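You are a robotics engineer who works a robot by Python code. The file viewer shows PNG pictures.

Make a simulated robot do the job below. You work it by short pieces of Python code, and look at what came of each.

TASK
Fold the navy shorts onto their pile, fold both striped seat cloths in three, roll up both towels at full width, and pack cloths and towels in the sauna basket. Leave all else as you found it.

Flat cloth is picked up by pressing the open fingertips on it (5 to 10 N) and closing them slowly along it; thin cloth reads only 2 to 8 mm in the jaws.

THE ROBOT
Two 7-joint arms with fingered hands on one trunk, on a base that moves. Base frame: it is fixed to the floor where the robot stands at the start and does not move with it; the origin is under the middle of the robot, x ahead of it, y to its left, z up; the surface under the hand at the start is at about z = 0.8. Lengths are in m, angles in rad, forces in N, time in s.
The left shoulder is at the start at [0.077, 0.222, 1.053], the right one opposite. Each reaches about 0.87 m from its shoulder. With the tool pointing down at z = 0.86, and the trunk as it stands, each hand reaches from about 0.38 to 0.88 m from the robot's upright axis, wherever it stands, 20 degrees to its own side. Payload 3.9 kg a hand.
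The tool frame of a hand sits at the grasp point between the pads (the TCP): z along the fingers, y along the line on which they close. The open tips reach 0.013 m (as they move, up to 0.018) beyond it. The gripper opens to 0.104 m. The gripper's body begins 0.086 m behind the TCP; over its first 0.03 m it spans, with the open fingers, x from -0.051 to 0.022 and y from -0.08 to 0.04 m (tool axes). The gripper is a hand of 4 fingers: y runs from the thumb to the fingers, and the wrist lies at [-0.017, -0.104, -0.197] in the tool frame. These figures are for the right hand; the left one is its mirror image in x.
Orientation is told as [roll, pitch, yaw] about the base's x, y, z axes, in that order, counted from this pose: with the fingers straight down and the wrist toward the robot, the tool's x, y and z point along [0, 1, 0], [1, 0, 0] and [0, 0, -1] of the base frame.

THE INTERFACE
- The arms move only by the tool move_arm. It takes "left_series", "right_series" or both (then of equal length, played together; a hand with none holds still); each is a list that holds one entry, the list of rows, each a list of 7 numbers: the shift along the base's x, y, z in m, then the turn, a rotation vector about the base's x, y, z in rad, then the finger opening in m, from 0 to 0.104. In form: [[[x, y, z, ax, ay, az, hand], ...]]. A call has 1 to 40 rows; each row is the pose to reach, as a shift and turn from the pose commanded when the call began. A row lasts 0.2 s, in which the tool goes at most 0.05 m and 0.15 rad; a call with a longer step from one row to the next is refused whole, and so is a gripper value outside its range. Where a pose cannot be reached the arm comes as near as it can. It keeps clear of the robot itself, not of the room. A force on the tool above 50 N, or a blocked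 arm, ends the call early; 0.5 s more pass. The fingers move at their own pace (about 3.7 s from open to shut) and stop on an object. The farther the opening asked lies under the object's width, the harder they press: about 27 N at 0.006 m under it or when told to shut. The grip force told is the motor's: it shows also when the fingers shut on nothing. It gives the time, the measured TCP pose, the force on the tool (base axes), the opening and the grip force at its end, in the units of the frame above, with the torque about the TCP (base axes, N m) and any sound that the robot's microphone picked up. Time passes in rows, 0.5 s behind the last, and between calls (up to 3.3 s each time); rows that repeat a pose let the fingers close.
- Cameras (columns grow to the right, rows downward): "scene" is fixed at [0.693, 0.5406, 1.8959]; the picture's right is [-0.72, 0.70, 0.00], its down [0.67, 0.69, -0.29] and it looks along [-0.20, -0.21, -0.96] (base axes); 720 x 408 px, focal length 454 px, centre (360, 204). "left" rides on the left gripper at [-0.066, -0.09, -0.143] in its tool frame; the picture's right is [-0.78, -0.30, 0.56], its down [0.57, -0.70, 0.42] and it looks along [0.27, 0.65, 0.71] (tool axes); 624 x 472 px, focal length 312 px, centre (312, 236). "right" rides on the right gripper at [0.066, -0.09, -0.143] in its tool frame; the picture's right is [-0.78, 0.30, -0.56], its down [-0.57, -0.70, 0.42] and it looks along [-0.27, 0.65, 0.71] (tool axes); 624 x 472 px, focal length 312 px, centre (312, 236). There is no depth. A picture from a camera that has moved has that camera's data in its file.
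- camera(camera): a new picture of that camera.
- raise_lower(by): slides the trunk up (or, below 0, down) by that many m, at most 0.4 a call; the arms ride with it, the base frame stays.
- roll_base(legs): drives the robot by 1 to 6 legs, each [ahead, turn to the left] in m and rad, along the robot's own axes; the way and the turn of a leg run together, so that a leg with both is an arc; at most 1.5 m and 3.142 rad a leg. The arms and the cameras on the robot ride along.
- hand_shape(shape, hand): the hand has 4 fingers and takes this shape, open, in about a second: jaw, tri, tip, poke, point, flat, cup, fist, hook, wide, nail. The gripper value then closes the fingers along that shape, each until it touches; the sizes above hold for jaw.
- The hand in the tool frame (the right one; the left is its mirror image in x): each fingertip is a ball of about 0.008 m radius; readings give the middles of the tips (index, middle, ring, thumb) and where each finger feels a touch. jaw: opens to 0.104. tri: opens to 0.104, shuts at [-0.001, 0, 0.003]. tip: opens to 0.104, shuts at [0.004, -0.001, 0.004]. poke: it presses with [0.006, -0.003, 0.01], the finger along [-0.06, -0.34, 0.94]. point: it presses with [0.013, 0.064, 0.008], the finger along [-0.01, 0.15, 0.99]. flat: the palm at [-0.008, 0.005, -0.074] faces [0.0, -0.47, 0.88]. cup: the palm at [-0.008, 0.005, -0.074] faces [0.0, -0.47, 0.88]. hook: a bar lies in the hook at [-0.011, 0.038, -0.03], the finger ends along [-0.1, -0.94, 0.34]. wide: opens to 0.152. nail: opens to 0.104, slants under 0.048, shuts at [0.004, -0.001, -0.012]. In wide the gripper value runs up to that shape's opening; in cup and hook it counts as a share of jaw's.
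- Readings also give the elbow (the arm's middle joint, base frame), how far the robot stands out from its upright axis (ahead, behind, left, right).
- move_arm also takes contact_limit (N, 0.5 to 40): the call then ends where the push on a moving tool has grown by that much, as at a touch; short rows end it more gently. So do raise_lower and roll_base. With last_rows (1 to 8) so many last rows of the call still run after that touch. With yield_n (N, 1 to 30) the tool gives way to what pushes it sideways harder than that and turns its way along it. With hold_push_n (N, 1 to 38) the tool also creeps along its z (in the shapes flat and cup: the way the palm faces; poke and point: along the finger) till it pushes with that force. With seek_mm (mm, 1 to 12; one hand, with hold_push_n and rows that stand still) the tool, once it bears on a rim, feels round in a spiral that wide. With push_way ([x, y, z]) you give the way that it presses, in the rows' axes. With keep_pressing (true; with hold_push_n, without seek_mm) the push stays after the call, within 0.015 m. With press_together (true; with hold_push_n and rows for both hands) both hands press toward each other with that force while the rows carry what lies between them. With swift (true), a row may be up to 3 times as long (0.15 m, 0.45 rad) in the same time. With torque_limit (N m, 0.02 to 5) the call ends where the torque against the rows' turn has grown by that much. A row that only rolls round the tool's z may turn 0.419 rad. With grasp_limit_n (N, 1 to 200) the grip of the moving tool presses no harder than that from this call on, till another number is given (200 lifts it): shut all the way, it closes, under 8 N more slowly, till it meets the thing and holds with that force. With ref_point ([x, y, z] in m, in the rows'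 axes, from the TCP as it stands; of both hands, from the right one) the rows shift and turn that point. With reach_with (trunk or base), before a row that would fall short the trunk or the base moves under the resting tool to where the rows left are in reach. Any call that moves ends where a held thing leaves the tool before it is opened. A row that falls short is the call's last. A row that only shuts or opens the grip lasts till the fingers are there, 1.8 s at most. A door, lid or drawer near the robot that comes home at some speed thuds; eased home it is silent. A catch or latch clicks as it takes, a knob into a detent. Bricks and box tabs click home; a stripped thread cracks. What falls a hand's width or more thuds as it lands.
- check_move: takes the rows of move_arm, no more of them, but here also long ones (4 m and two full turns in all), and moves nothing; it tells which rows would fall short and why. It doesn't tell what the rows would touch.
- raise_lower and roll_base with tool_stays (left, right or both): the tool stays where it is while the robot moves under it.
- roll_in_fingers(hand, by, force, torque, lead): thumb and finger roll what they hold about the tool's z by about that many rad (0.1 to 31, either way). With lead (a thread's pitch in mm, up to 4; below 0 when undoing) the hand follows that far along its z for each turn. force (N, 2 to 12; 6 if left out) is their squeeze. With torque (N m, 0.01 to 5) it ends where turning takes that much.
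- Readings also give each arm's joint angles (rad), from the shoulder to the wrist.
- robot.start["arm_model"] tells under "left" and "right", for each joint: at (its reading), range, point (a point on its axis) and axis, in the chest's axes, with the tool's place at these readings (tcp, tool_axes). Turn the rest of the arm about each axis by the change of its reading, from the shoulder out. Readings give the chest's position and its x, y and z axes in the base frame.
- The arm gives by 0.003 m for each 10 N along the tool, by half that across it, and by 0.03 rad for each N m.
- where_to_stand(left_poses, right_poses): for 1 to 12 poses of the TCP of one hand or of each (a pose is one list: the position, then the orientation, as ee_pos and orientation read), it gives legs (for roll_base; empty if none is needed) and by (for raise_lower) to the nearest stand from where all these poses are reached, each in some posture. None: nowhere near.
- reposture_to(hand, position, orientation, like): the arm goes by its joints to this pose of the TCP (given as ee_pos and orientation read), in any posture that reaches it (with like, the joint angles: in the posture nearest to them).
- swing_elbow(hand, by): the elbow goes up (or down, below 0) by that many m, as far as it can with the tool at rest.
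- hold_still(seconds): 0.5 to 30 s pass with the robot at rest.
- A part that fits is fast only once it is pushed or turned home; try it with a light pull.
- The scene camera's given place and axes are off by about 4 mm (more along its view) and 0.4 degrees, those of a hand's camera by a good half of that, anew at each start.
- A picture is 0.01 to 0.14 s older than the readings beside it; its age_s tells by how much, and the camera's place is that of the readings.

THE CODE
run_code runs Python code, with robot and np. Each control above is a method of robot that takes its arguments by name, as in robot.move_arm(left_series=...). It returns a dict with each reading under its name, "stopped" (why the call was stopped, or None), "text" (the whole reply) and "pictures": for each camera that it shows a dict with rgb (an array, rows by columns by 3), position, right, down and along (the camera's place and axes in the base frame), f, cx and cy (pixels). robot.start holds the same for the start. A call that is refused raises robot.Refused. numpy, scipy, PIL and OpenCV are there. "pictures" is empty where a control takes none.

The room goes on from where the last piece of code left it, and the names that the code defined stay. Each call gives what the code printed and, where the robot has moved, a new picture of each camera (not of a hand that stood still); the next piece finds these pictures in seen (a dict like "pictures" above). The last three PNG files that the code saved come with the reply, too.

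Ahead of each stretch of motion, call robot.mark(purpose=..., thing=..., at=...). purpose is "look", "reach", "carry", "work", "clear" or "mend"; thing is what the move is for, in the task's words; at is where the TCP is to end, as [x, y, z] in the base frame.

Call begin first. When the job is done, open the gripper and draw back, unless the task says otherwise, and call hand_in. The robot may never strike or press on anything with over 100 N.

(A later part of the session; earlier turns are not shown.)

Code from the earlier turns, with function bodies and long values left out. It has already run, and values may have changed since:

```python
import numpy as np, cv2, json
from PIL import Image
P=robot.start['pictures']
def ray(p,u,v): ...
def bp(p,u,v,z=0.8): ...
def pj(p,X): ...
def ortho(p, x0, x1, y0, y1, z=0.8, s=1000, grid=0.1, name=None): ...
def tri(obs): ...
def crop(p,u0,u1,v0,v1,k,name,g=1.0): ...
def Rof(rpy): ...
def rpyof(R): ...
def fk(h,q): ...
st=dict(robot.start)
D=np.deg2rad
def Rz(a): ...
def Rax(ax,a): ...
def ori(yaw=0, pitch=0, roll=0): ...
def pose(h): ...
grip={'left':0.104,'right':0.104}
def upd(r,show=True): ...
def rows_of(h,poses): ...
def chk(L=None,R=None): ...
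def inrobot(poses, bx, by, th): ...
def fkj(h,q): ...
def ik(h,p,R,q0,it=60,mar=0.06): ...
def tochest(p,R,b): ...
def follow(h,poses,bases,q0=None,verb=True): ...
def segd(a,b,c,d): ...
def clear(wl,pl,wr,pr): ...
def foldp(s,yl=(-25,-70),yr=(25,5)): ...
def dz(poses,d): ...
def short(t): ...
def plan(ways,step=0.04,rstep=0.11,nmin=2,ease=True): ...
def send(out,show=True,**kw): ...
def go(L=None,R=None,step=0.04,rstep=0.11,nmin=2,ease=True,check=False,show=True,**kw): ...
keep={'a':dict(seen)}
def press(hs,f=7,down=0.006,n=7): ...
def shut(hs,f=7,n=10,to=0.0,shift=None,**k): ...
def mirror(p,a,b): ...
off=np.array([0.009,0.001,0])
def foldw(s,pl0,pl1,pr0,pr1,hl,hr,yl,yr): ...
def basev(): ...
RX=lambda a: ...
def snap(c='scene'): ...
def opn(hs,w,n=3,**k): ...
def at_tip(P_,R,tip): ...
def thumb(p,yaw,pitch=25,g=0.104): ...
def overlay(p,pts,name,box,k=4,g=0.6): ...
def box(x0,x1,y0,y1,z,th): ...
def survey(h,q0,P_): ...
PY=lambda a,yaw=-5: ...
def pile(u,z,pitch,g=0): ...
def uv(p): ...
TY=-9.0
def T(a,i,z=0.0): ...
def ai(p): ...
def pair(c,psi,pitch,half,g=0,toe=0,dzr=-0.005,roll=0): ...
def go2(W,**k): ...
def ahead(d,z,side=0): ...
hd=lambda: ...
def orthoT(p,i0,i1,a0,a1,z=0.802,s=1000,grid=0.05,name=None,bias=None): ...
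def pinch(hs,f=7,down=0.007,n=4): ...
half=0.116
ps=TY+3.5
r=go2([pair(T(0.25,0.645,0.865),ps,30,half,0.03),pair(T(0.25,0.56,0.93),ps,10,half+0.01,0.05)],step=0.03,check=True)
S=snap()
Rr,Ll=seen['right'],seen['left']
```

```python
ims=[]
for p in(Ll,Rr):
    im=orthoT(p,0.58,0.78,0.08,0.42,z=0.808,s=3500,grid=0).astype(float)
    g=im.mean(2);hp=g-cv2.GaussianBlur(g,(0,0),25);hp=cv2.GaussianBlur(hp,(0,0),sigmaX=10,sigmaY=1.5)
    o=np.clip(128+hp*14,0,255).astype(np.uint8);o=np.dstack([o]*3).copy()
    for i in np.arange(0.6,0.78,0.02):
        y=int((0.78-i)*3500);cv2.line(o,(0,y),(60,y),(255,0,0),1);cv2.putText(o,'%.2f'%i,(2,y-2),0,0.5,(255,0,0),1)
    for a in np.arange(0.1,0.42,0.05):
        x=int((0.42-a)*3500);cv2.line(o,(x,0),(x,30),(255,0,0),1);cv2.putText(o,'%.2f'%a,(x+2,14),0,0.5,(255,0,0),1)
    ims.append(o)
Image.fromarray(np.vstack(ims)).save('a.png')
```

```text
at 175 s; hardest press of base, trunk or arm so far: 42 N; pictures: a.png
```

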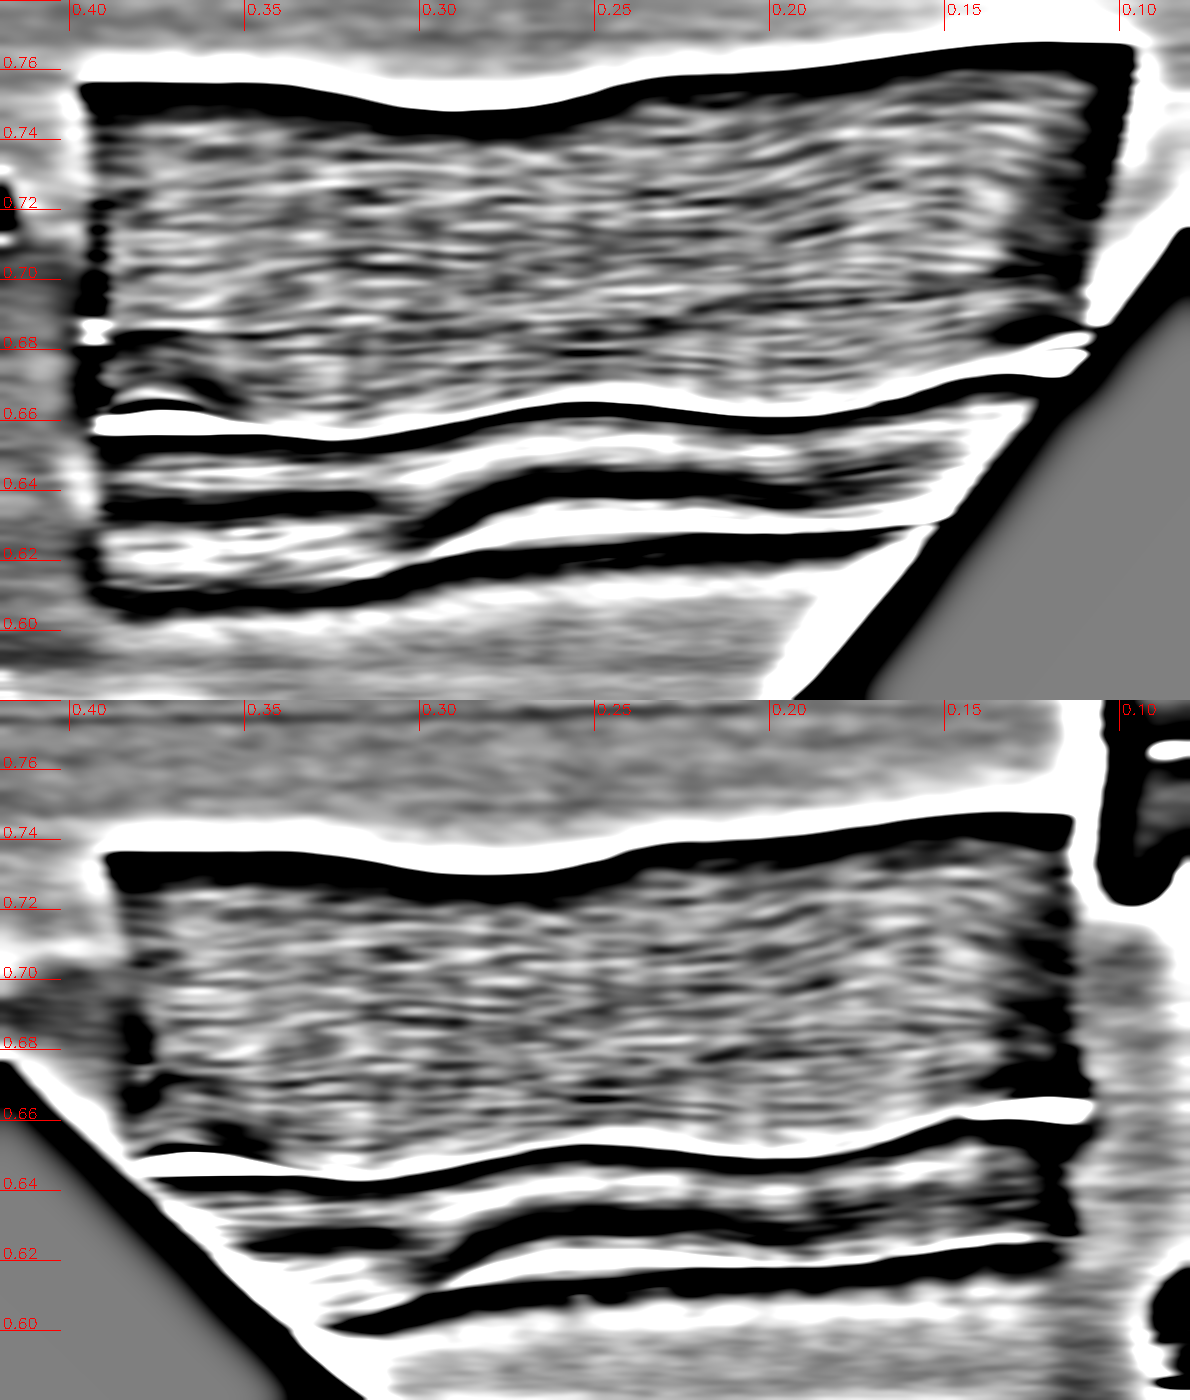

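```python
robot.mark(purpose='mend',thing='red striped seat cloth',at=list(T(0.345,0.703,0.82)))
r=go(L=[(T(0.345,0.695,0.87),ori(ps,2),0.03),(T(0.345,0.703,0.832),ori(ps),0.03)],
     R=[(T(0.155,0.693,0.865),ori(ps,2),0.03),(T(0.155,0.70,0.826),ori(ps),0.03)],step=0.035,check=True)
if r:
    press(['left','right'],f=3,down=0.004,n=6)
    d=-np.array([np.cos(D(ps)),np.sin(D(ps)),0])*0.034;n=8
    rows=[[*map(float,d*(i+1)/n),0,0,0,0.03+0.068*(i+1)/n] for i in range(n)];rows+=[rows[-1]]*2
    r=upd(robot.move_arm(left_series=[rows],right_series=[rows],hold_push_n=3));grip['left']=grip['right']=0.098
```

```text
t 177.3 stopped: None base [0.1183, 0.2668, -0.158] chest z 1.1662
  left [0.749, 0.2306, 0.8315] [ 0.  0. -5.] F [-0.3, 0.0, 0.2] w 0.0313 g 0.0
  right [0.7151, 0.0438, 0.826] [ 0.  0. -6.] F [0.7, 0.1, -0.4] w 0.03 g 0.1
t 178.9 stopped: None base [0.1183, 0.2668, -0.158] chest z 1.1663
  left [0.749, 0.2302, 0.8212] [ 0.  0. -5.] F [-0.5, -0.7, 1.8] w 0.0311 g 0.0
  right [0.7154, 0.0436, 0.8148] [ 0.  0. -6.] F [0.8, 0.3, 0.5] w 0.03 g 0.0
t 181.6 stopped: None base [0.1183, 0.2668, -0.158] chest z 1.1663
  left [0.7159, 0.2338, 0.8184] [ 0. -0. -5.] F [0.4, 0.0, 2.1] w 0.0926 g 0.0
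  right [0.6818, 0.047, 0.8094] [ 0. -0. -6.] F [1.0, 0.4, 2.1] w 0.0974 g 0.1
at 182 s; hardest press of base, trunk or arm so far: 42 N; pictures: scene, right, left
```

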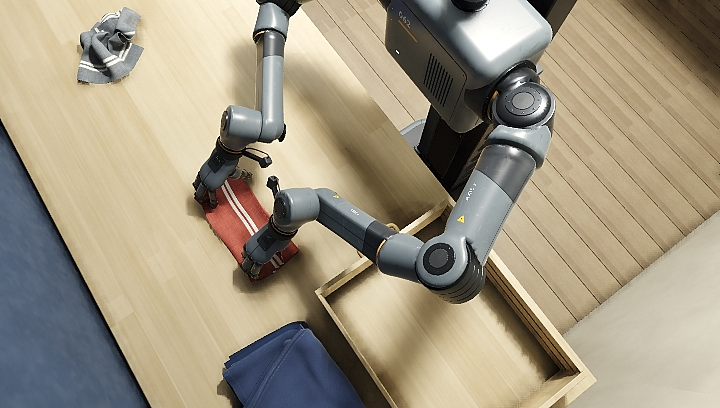

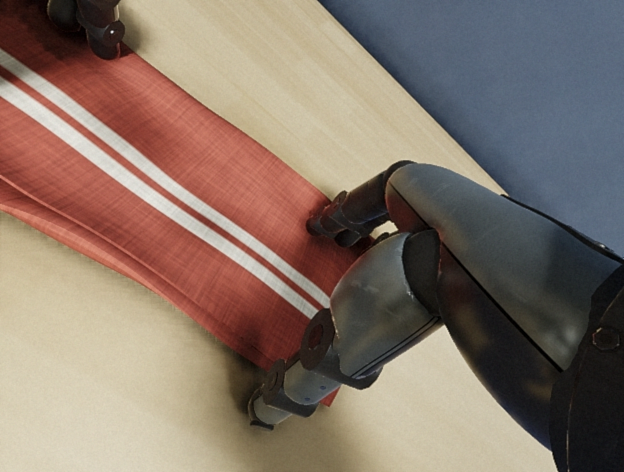

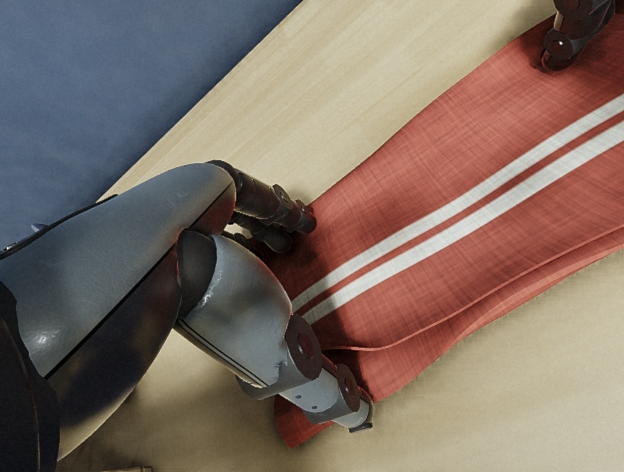

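```python
robot.mark(purpose='clear',thing='red striped seat cloth',at=list(T(0.33,0.6,0.97)))
pl,pr=pose('left')[0],pose('right')[0]
r=go(L=[(pl+[-0.003,0,0.04],None,0.098),(T(0.36,0.6,0.97),ori(TY-5,5),0.06)],R=[(pr+[-0.003,0,0.04],None,0.098),(T(0.1,0.62,0.97),ori(TY-5,5),0.06)],check=True)
S=snap();orthoT(S,0.5,0.85,0.0,0.5,s=2000,z=0.806,name='o.png')
crop(keep['c']['right'],0,240,10,240,5,'a.png',1.0)
im1=Image.fromarray(keep['d']['right']['rgb'][90:225,110:280]).resize((850,675),Image.BICUBIC)
im2=Image.fromarray(S['rgb'][0:96,60:160]).resize((703,675),Image.BICUBIC)
Image.fromarray(np.hstack([np.array(im1),np.array(im2)])).save('b.png')
```

```text
t 184.7 stopped: None base [0.1183, 0.2668, -0.158] chest z 1.1677
  left [0.6476, 0.2625, 0.9695] [  0.  -5. -14.] F [-0.3, -0.1, -0.2] w 0.059 g 0.0
  right [0.6276, 0.0029, 0.969] [  0.  -5. -14.] F [0.8, 0.3, -0.5] w 0.0594 g 0.1
at 185 s; hardest press of base, trunk or arm so far: 42 N; pictures: scene, right, left, o.png, a.png, b.png
```

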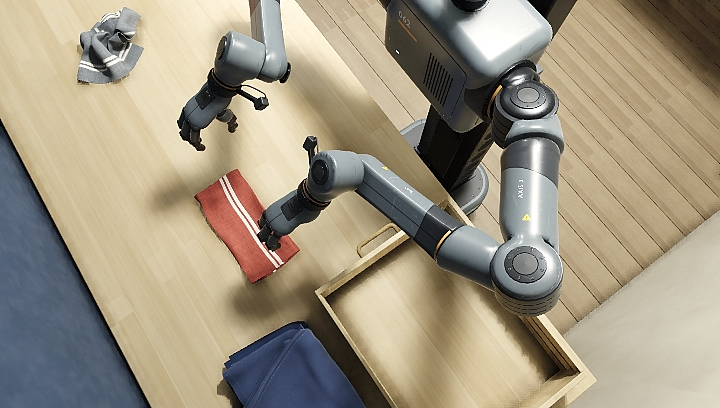

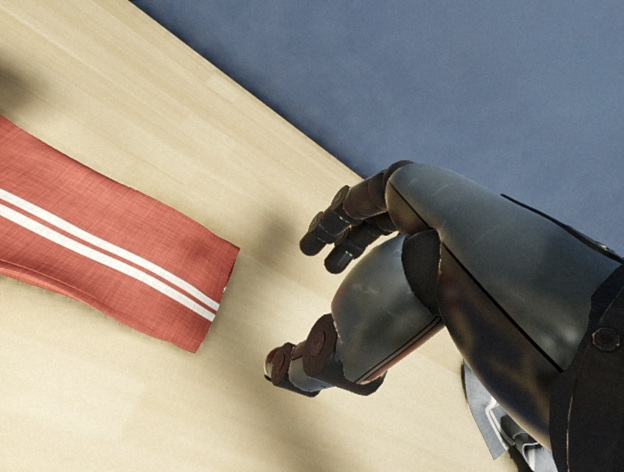

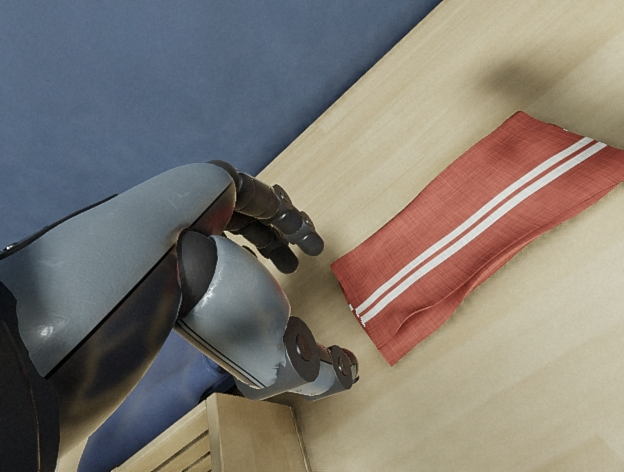

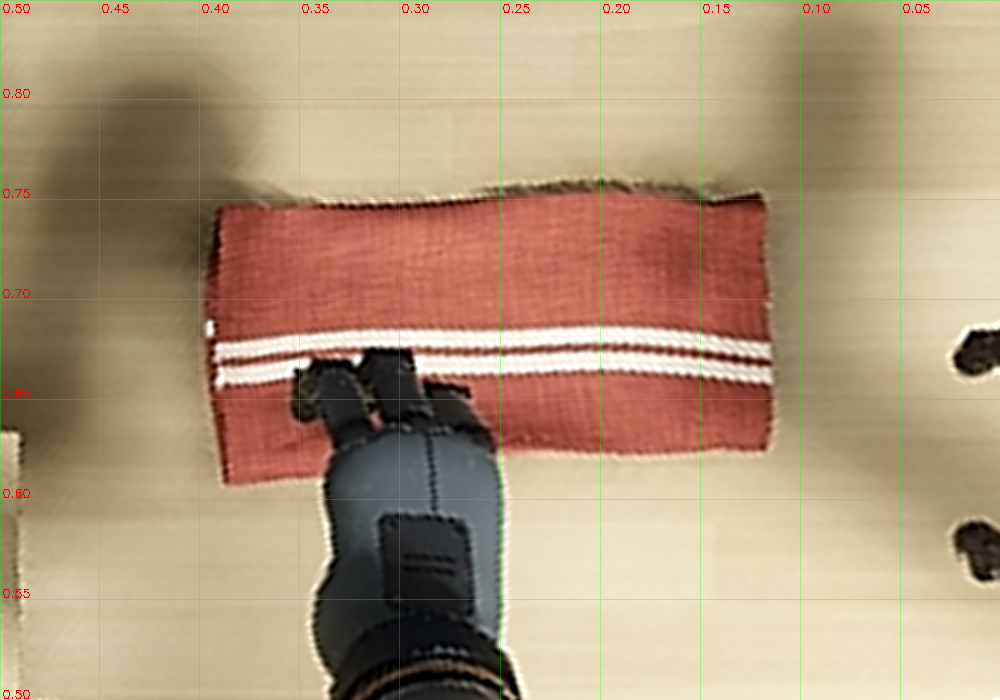

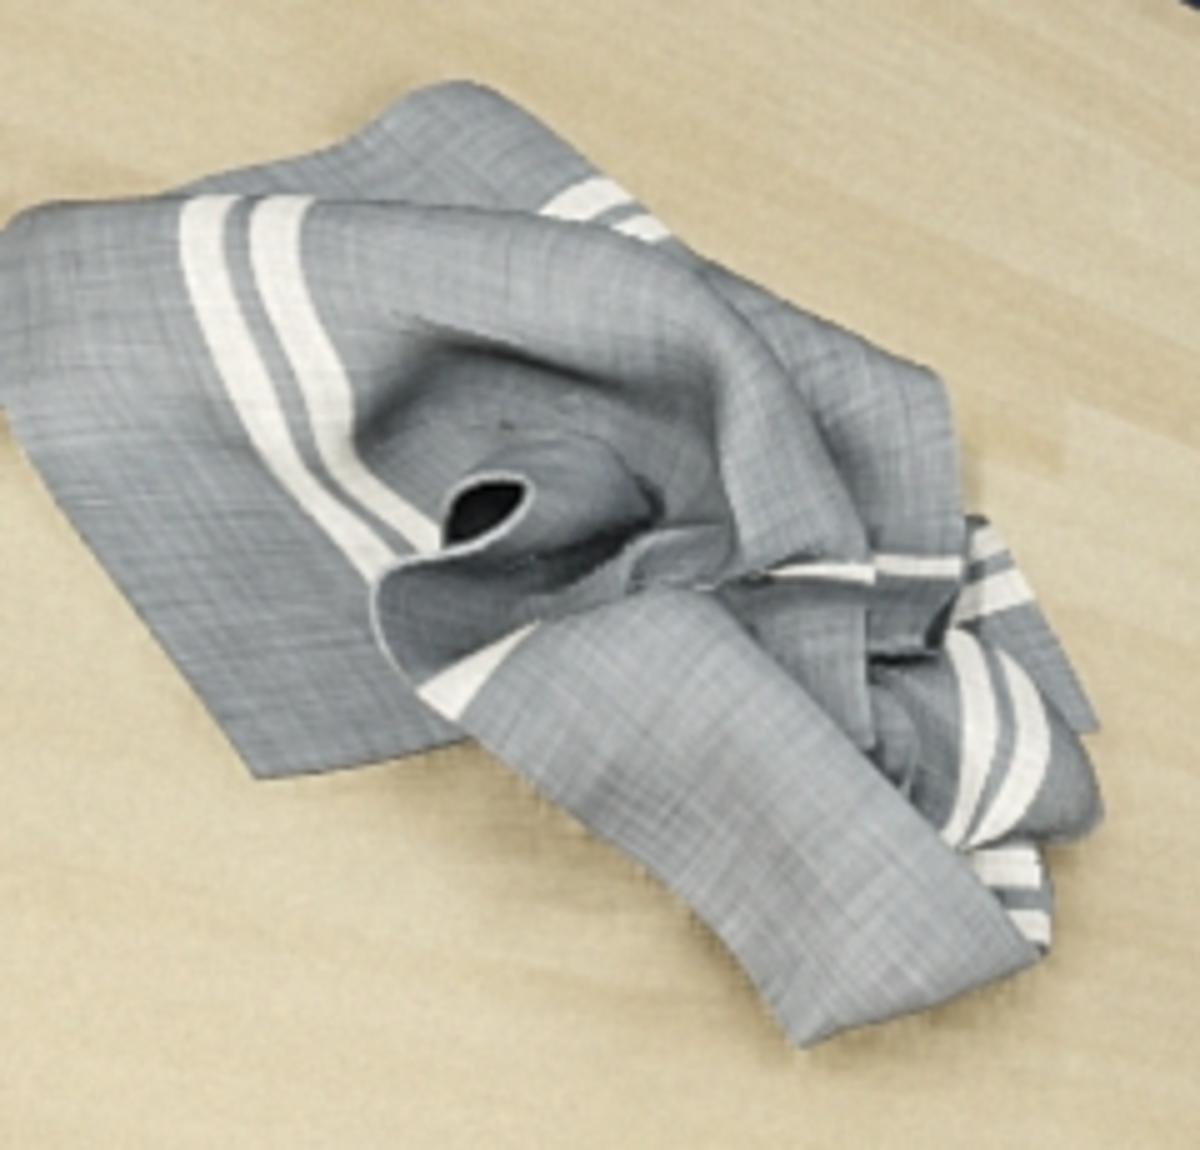

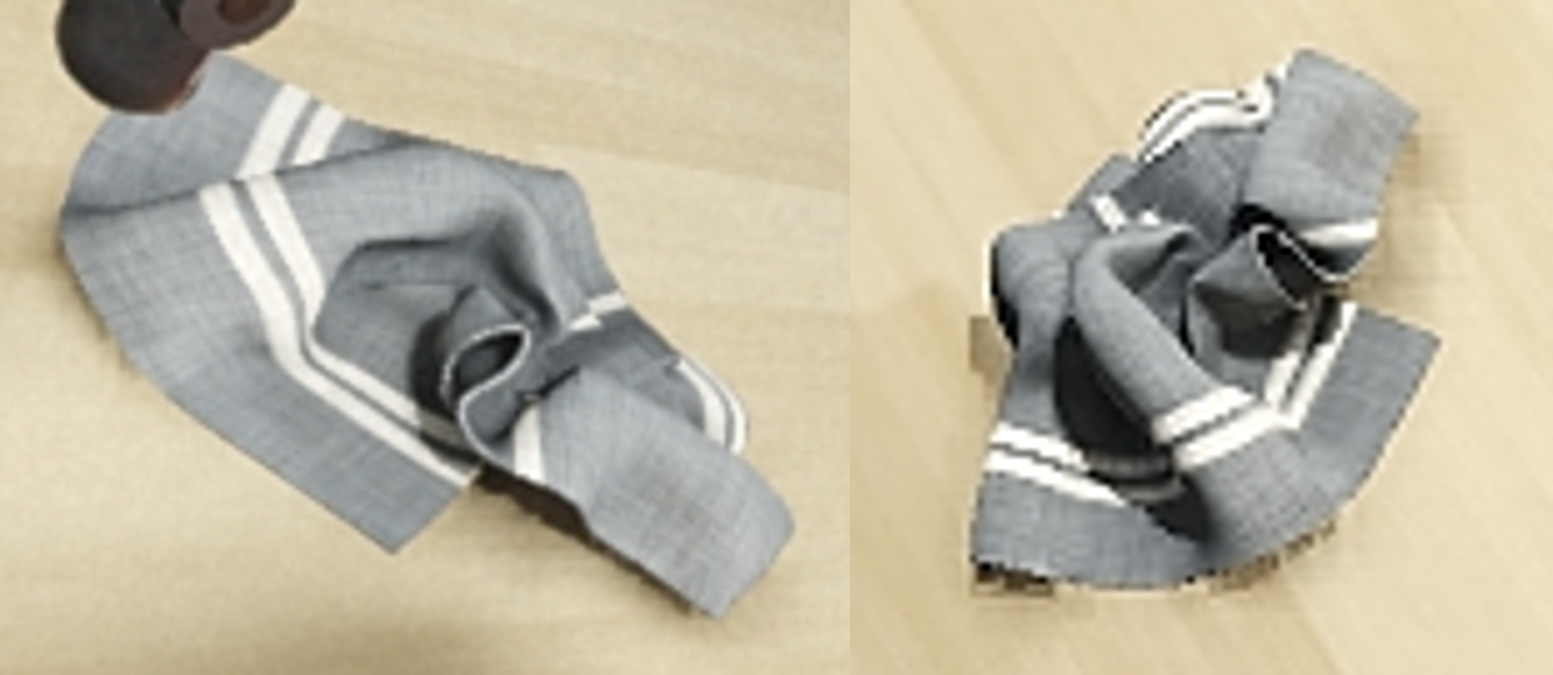

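```python
kc,kd=keep['c'],keep['d']
print('a',tri([(S,144,48.5),(kc['right'],51,165.5),(kd['right'],188.8,200.4)]))
print('b',tri([(S,77.8,80.4),(kc['right'],92,26),(kd['right'],154,101)]))
print('b stripe',tri([(S,80.5,61.5),(kc['right'],120,45.5),(kd['right'],167,107)]))
def arc(x,y,t,d,a):
    c=d if abs(a)<1e-6 else d*np.sin(a/2)/(a/2)
    return x+c*np.cos(t+a/2),y+c*np.sin(t+a/2),t+a
def wrap(a):return (a+np.pi)%(2*np.pi)-np.pi
def legs_to(along,inn,rel,back=0.2,rev=False):
    x,y,t=st['robot x, y, heading'];G=T(along,inn)[:2];a=0
    for _ in range(30):
        x1,y1,t1=arc(x,y,t,-back,a);d=G-[x1,y1];br=np.arctan2(d[1],d[0])+(np.pi if rev else 0);a=0.5*a+0.5*wrap(br-t)
    return [[-back,float(a)],[float(np.linalg.norm(d))*(-1 if rev else 1),0],[0,float(wrap(D(TY+rel)-t-a))]]
def where(): print('base',ai(st['robot x, y, heading'][:2]),'rel',round(hd()-TY,1),'chest',st['chest position'][2],'elbows',ai(st['left_elbow']),ai(st['right_elbow']))
lg=legs_to(-0.2,0.09,-33,0.2);print(lg)
robot.mark(purpose='reach',thing='grey striped seat cloth',at=[0.75,-0.49,0.83])
r=upd(robot.roll_base(legs=lg));where()
```

```text
a (array([ 0.5848, -0.4444,  0.8006]), [array([-0.1,  0.5]), array([-2.1,  3.6]), array([ 1.3, -2.2])])
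b (array([ 0.7692, -0.4825,  0.8115]), [array([ 0.8, -2. ]), array([5.1, 6.4]), array([-6.6, -5.1])])
b stripe (array([ 0.7363, -0.4997,  0.827 ]), [array([1.3, 2.3]), array([-2.3,  1.1]), array([ 5.3, -2.3])])
[[-0.2, -1.3025544938970004], [0.6169241467301863, 0], [0, 0.7275162080593818]]
t 193.6 stopped: None base [0.0365, -0.1908, -0.733] chest z 1.1677
  left [0.4772, -0.4819, 0.9698] [  0.  -5. -47.] F [-0.4, -0.1, -0.1] w 0.0592 g 0.1
  right [0.3204, -0.6902, 0.9688] [  0.  -4. -46.] F [0.9, 0.0, -0.3] w 0.0594 g 0.1
base [-0.183  0.066] rel -33.0 chest 1.1677 elbows [0.014 0.534 1.252] [-6.770e-01  1.000e-03  1.051e+00]
at 194 s; hardest press of base, trunk or arm so far: 42 N; pictures: scene, right, left
```

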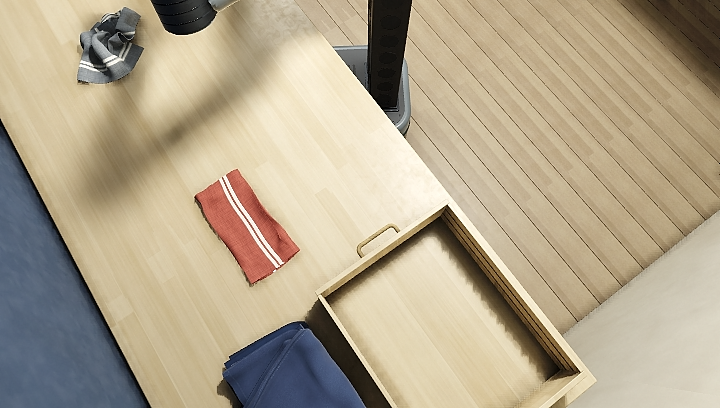

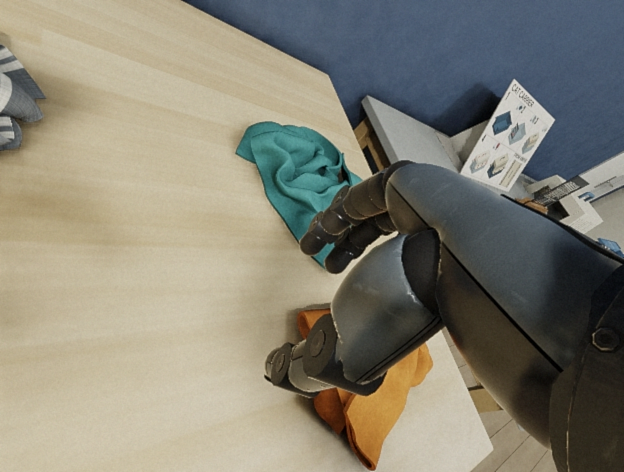

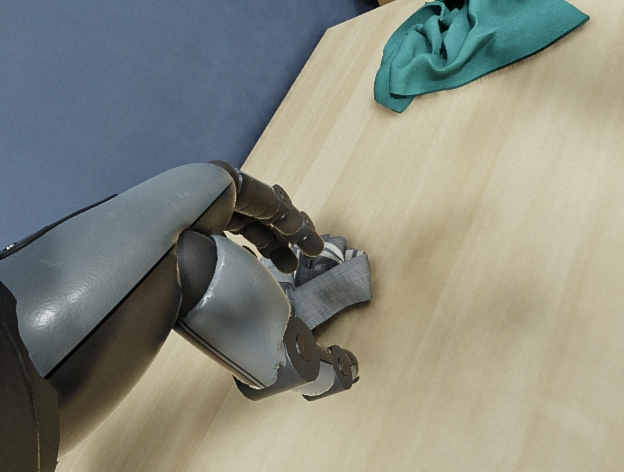

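```python
upd(robot.raise_lower(by=-0.06),False)
r=go(L=[([0.65,-0.44,0.93],ori(-85,3),0.04),([0.748,-0.465,0.87],ori(-112),0.032)],
     R=[([0.48,-0.52,0.92],ori(-55,3),0.04),([0.6,-0.43,0.865],ori(-58),0.028)],check=True)
where()
```

```text
t 198.5 stopped: None base [0.0366, -0.1908, -0.733] chest z 1.1076
  left [0.7495, -0.4653, 0.869] [   0.   -0. -112.] F [-0.4, -0.1, 0.1] w 0.033 g 0.1
  right [0.6008, -0.4304, 0.8632] [  0.  -0. -58.] F [0.8, -0.1, -0.5] w 0.0302 g 0.1
base [-0.183  0.066] rel -33.0 chest 1.1076 elbows [-0.078  0.548  1.124] [-0.471  0.297  1.048]
at 199 s; hardest press of base, trunk or arm so far: 42 N; pictures: scene, right, left
```

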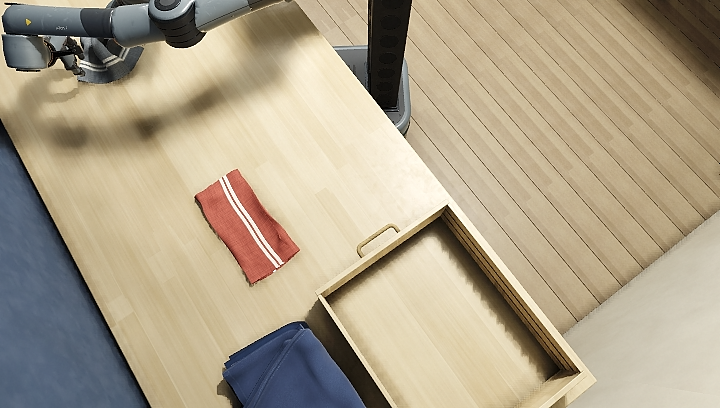

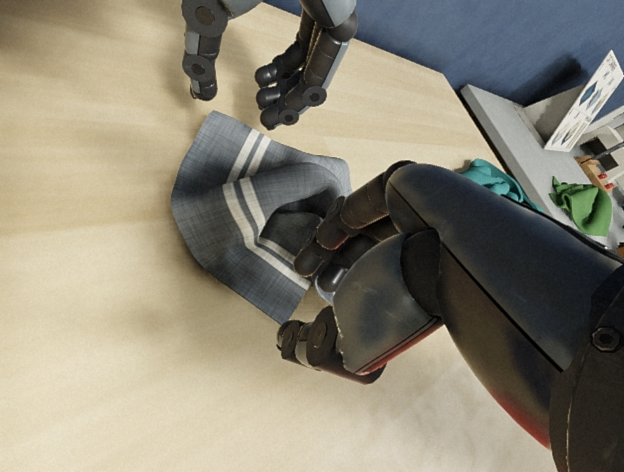

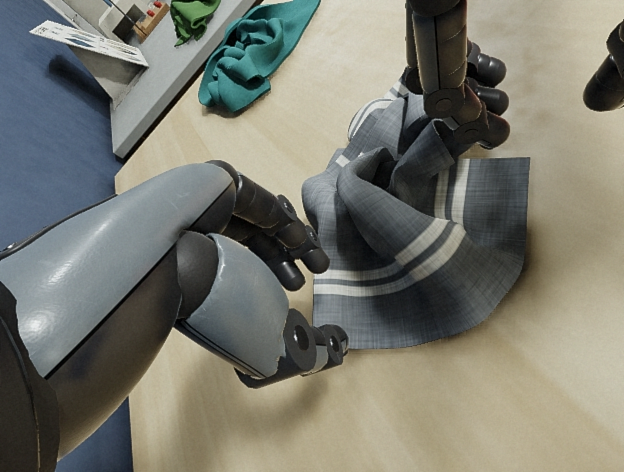

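```python
S,Rr,Ll=seen['scene'],seen['right'],seen['left']
print('a',bp(Ll,530,158,0.802),'a stripe',tri([(Ll,469,159),(Rr,309,290)]))
print('b stripe',tri([(Rr,252,130),(Ll,314,296)]),'b',tri([(Rr,213,110),(kd['right'],154,101),(keep['c']['scene'],77.8,80.4)]))
print('ridge stripe',tri([(Rr,223,185),(Ll,466,232)]))
a=ortho(Rr,0.52,0.84,-0.62,-0.34,z=0.808,s=2300,grid=0.02);b_=ortho(Ll,0.52,0.84,-0.62,-0.34,z=0.808,s=2300,grid=0.02)
Image.fromarray(np.hstack([a,b_])).save('a.png')
```

```text
a [ 0.58995128 -0.44424149  0.802     ] a stripe (array([ 0.6034, -0.4802,  0.803 ]), [array([-0., -0.]), array([-0.,  0.])])
b stripe (array([ 0.7614, -0.5175,  0.8027]), [array([ 0.3, -0.1]), array([0.2, 0.3])]) b (array([ 0.7759, -0.4902,  0.803 ]), [array([7.7, 8.5]), array([-6. , -3.7]), array([-1. , -0.6])])
ridge stripe (array([ 0.6776, -0.4154,  0.8694]), [array([ 6. , -1.1]), array([5. , 5.4])])
at 199 s; hardest press of base, trunk or arm so far: 42 N; pictures: a.png
```

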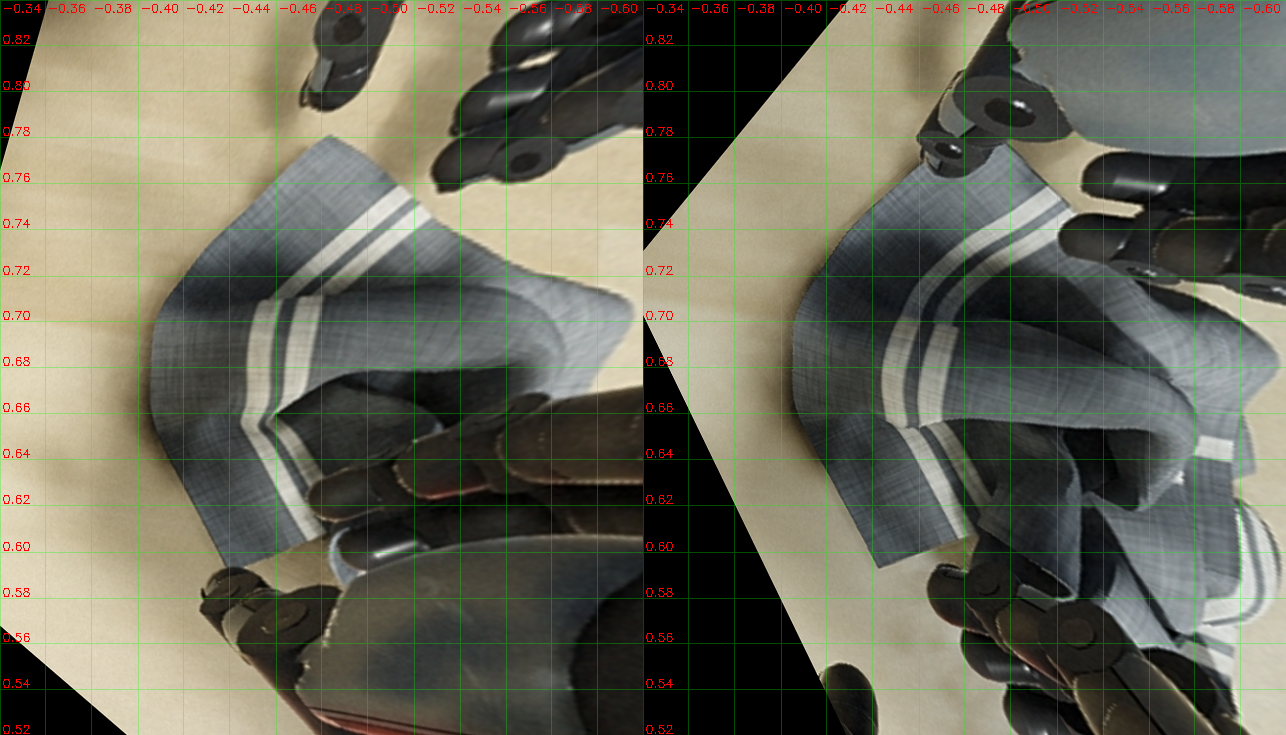

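```python
robot.mark(purpose='reach',thing='grey striped seat cloth',at=[0.752,-0.493,0.817])
r=go(L=[([0.755,-0.483,0.845],ori(-120),0.032),([0.752,-0.493,0.829],ori(-123),0.032)],
     R=[([0.607,-0.434,0.826],ori(-62),0.03),([0.62,-0.459,0.821],ori(-63),0.03)],step=0.015,check=True)
if r: print(pinch(['left','right']))
```

```text
CHECK 6 left hand would fall short: row 3, 4, 5, 6 (row 3: the arm is stretched; short by 0.011 m and 0.052 rad; no clear posture reaches the last pose from here; it does with the base 0.1 m ahead and 0.0 to the left; it does with the tool turned by [0.105, -0.506, 0.0] rad about the base axes; with reach_with the robot looks for a place from which the rows are in reach)
at 199 s; hardest press of base, trunk or arm so far: 42 N; pictures: scene
```

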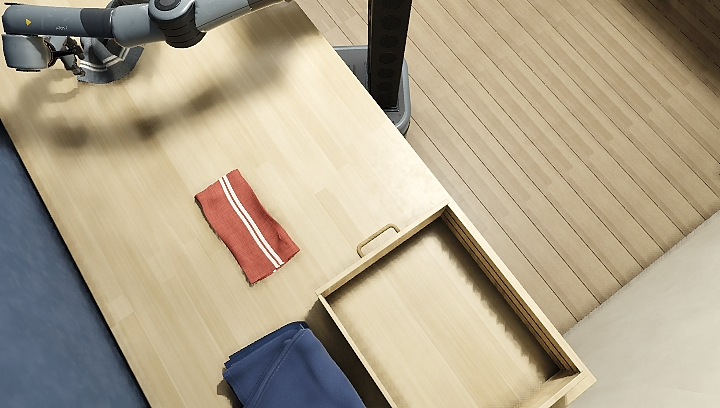

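```python
for yl in(-112,-107,-102):
    r=go(L=[([0.752,-0.482,0.845],ori(yl),0.032),([0.751,-0.491,0.829],ori(yl),0.032)],
     R=[([0.607,-0.434,0.826],ori(-62),0.03),([0.62,-0.459,0.821],ori(-63),0.03)],step=0.015,check=True)
    if r:break
if r: print(pinch(['left','right']))
```

```text
CHECK 6 left hand would fall short: row 6 (row 6: the arm is stretched; short by 0.006 m and 0.0 rad; the last pose is in reach with the trunk moved by -0.05 m; with reach_with the robot looks for a place from which the rows are in reach)
t 200.3 stopped: None base [0.0366, -0.1908, -0.733] chest z 1.1073
  left [0.751, -0.4913, 0.8294] [  -0.   -0. -107.] F [-0.5, 0.0, 0.1] w 0.033 g 0.1
  right [0.6195, -0.4587, 0.8209] [ -0.   0. -63.] F [0.5, -0.1, -0.4] w 0.0313 g 0.1
t 201.7 stopped: None base [0.0366, -0.1909, -0.733] chest z 1.1074
  left [0.7501, -0.491, 0.8187] [  -0.   -0. -107.] F [0.6, -0.6, 7.1] w 0.0332 g 0.1
  right [0.62, -0.4593, 0.8128] [  0.  -0. -63.] F [0.9, -0.4, 8.6] w 0.0279 g 0.0
t 203.2 stopped: stopped in row 1 (right hand): the held thing left the tool; the commanded pose is now the measured one base [0.0365, -0.1908, -0.733] chest z 1.1073
  left [0.7502, -0.4912, 0.8178] [  -0.   -0. -107.] F [-0.3, -0.6, 1.9] w 0.013 g 6.8
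  right [0.621, -0.4588, 0.8133] [  0.  -0. -63.] F [0.2, 1.1, 4.1] w 0.0197 g 0.0
t 205.2 stopped: None base [0.0365, -0.1908, -0.733] chest z 1.1076
  left [0.7504, -0.491, 0.818] [   0.   -0. -107.] F [0.8, 0.3, 6.7] w 0.0061 g 27.0
  right [0.6211, -0.4597, 0.8133] [  0.  -1. -63.] F [0.2, -0.6, 6.7] w 0.0 g 27.2
False
at 205 s; hardest press of base, trunk or arm so far: 42 N; pictures: scene, right, left
```

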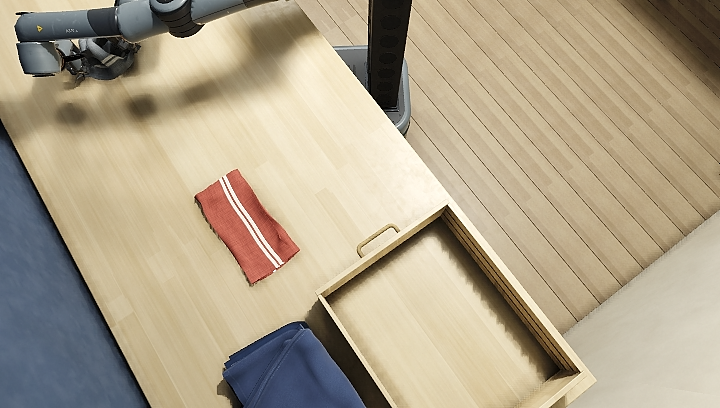

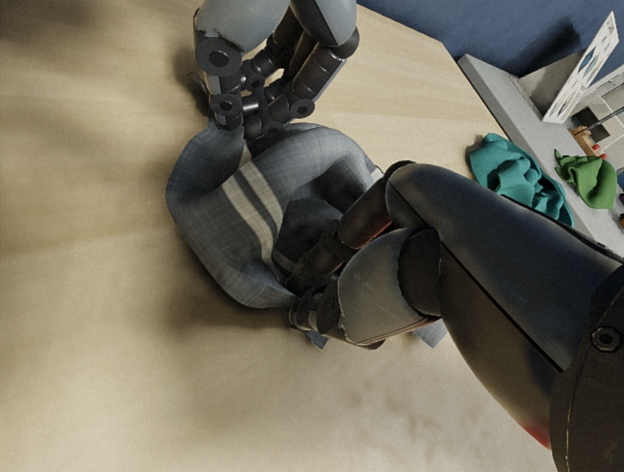

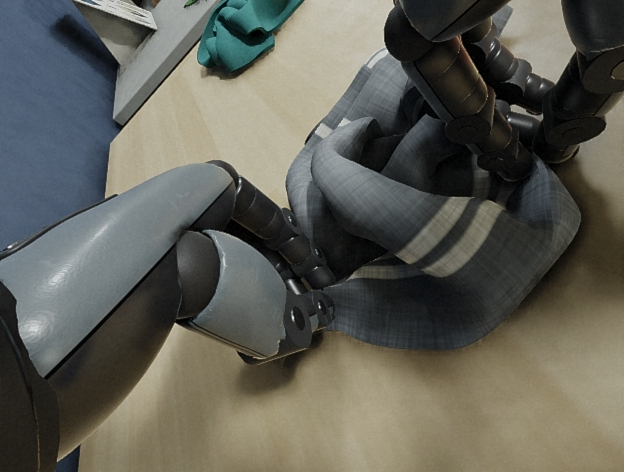

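```python
robot.mark(purpose='carry',thing='grey striped seat cloth',at=[0.75,-0.47,0.89])
r=go(L=[([0.75,-0.47,0.89],ori(-100,5),0)],R=[([0.58,-0.46,0.886],ori(-75,5),0)],step=0.018,check=True)
```

```text
t 207.6 stopped: None base [0.0366, -0.1908, -0.733] chest z 1.1084
  left [0.7501, -0.4712, 0.8858] [  -0.   -5. -100.] F [-0.7, 0.1, -0.1] w 0.0057 g 27.1
  right [0.5788, -0.4598, 0.8828] [ -0.  -5. -75.] F [1.2, -0.2, -0.7] w 0.0 g 27.0
at 208 s; hardest press of base, trunk or arm so far: 42 N; pictures: scene, right, left
```

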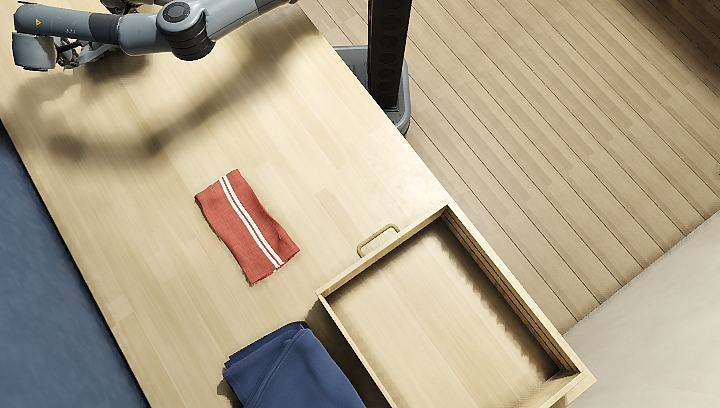

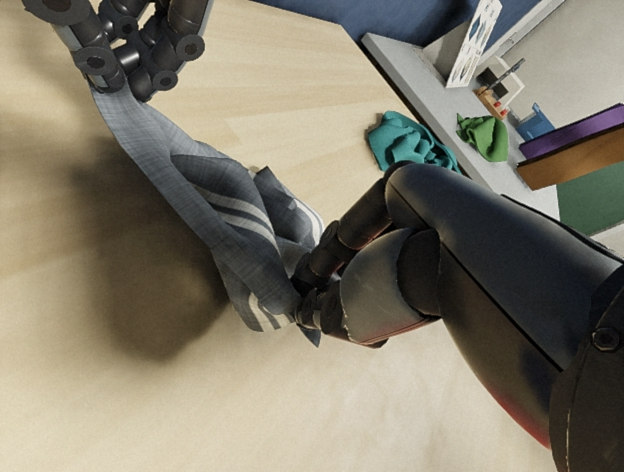

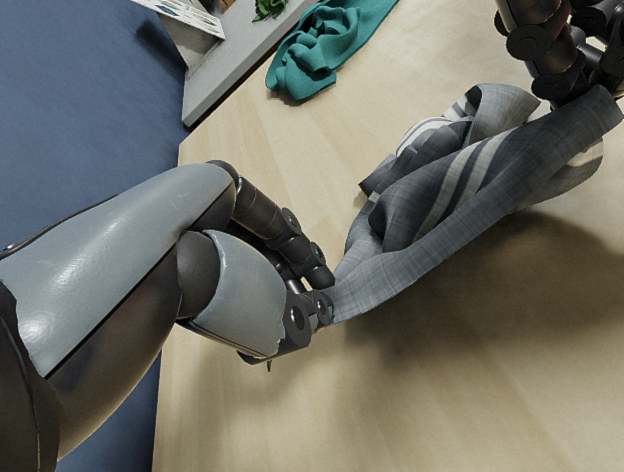

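```python
robot.mark(purpose='carry',thing='grey striped seat cloth',at=list(ahead(0.66,1.2,0.11)))
r=go2([pair([0.63,-0.5,1.02],-72,18,0.1,toe=5),pair(ahead(0.68,1.2),hd(),45,0.11)],step=0.035,check=True)
where()
```

```text
t 211.1 stopped: None base [0.0365, -0.1908, -0.735] chest z 1.107
  left [0.6069, -0.5687, 1.2013] [  0. -45. -43.] F [-10.7, -11.0, -1.7] w 0.0013 g 27.0
  right [0.4702, -0.722, 1.195] [ -0. -45. -42.] F [10.3, 9.6, -0.4] w 0.0 g 26.4
base [-0.183  0.066] rel -33.1 chest 1.107 elbows [0.017 0.518 1.243] [-0.682  0.072  1.228]
at 211 s; hardest press of base, trunk or arm so far: 42 N; pictures: scene, right, left
```

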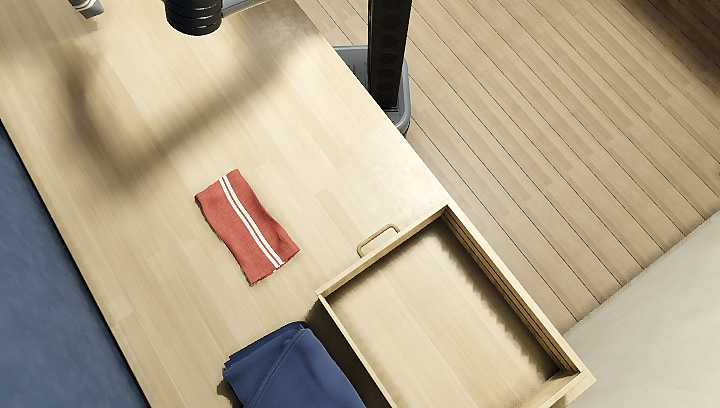

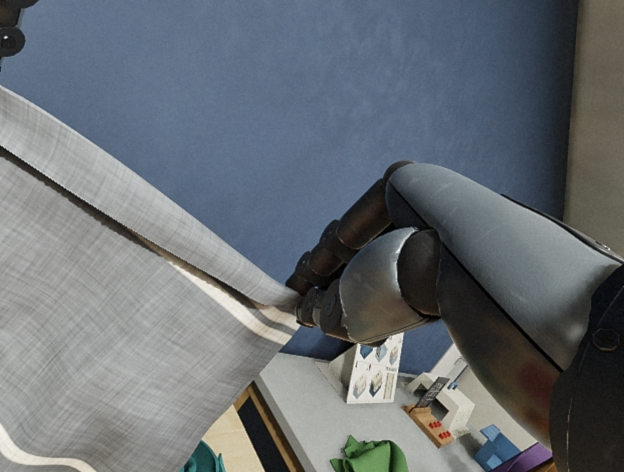

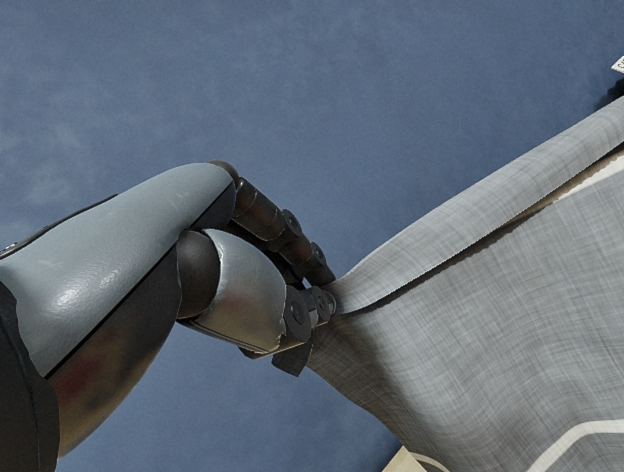

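```python
pl,pr=pose('left')[0],pose('right')[0];d=(pl-pr);d[2]=0;d/=np.linalg.norm(d)
r=go(L=[(pl-d*0.004,None,0)],R=[(pr+d*0.004,None,0)])
half=np.linalg.norm((pose('left')[0]-pose('right')[0])[:2])/2;print(half)
# reverse toward the left, then face the table
x,y,t=st['robot x, y, heading'];G=T(0.2,-0.19)[:2];dd=G-[x,y];br=np.arctan2(-dd[1],-dd[0])
lg=[[0,float(wrap(br-t))],[-float(np.linalg.norm(dd)),0],[0,float(wrap(D(TY)-br))]];print(lg)
robot.mark(purpose='carry',thing='grey striped seat cloth',at=list(T(0.3,0.5,1.2)))
r=upd(robot.roll_base(legs=lg));where()
```

```text
t 214.4 stopped: None base [0.0366, -0.1908, -0.733] chest z 1.1076
  left [0.6075, -0.5697, 1.2007] [  0. -45. -43.] F [-6.9, -6.6, -1.5] w 0.0 g 26.5
  right [0.4723, -0.7207, 1.1946] [  0. -45. -42.] F [6.6, 5.4, -0.7] w 0.0 g 27.2
0.10134105781962217
[[0, -0.4050366756814925], [-0.46049188483620423, 0], [0, 0.9809570430020029]]
t 221.6 stopped: None base [-0.1567, 0.2326, -0.188] chest z 1.1077
  left [0.5298, 0.1969, 1.2008] [ -0. -45. -12.] F [-2.6, -9.9, -1.4] w 0.0 g 27.1
  right [0.4912, -0.0017, 1.1943] [  0. -45. -11.] F [2.9, 8.9, -0.5] w 0.0 g 26.8
base [ 0.205 -0.191] rel -1.8 chest 1.1077 elbows [0.604 0.098 1.243] [-0.221  0.073  1.23 ]
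at 222 s; hardest press of base, trunk or arm so far: 42 N; pictures: scene, right, left
```

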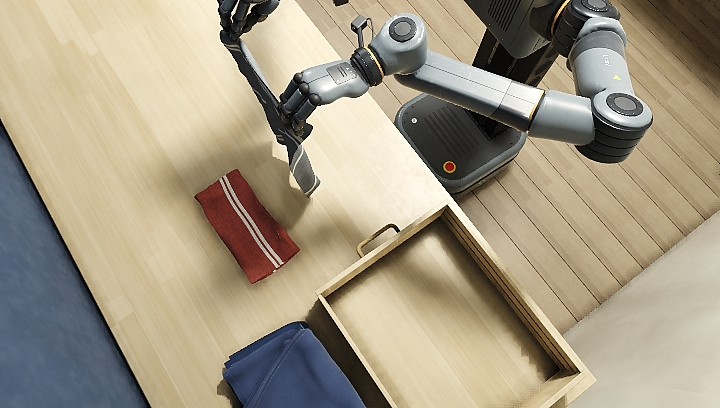

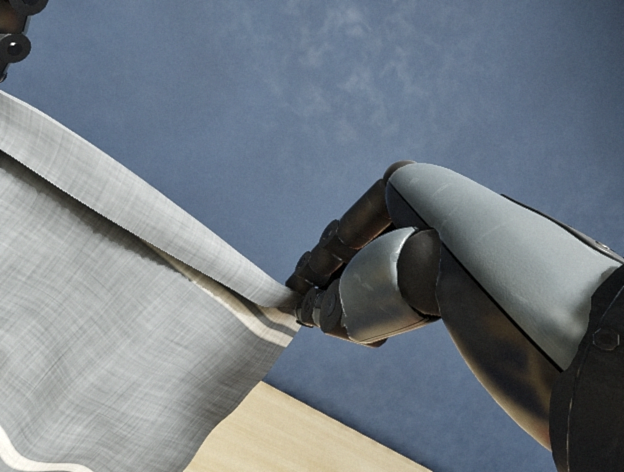

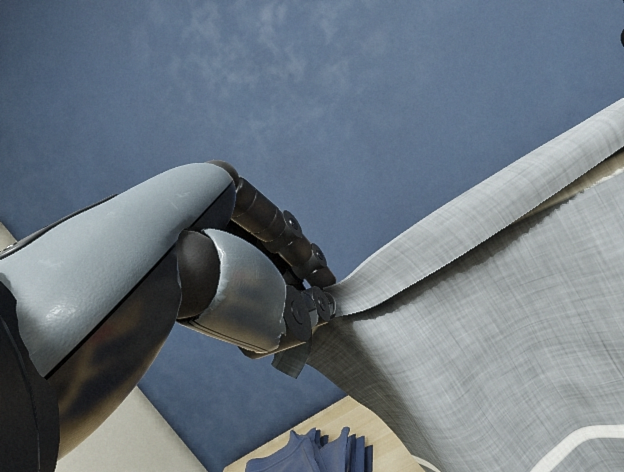

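```python
half=0.0945;A0=0.2
r=go2([pair(T(A0,0.52,1.2),TY,45,half)],step=0.02)
half=np.linalg.norm((pose('left')[0]-pose('right')[0])[:2])/2;print(half)
S=snap();crop(S,170,370,0,240,5,'a.png',0.7)
```

```text
t 224.8 stopped: None base [-0.1568, 0.2326, -0.188] chest z 1.1077
  left [0.5586, 0.2103, 1.2004] [ -0. -45.  -9.] F [-0.7, -1.9, -1.9] w 0.0 g 26.6
  right [0.5297, 0.0235, 1.1951] [  0. -45.  -9.] F [0.4, 0.6, -0.6] w 0.0 g 26.9
0.09451117658774544
at 225 s; hardest press of base, trunk or arm so far: 42 N; pictures: scene, right, left, a.png
```

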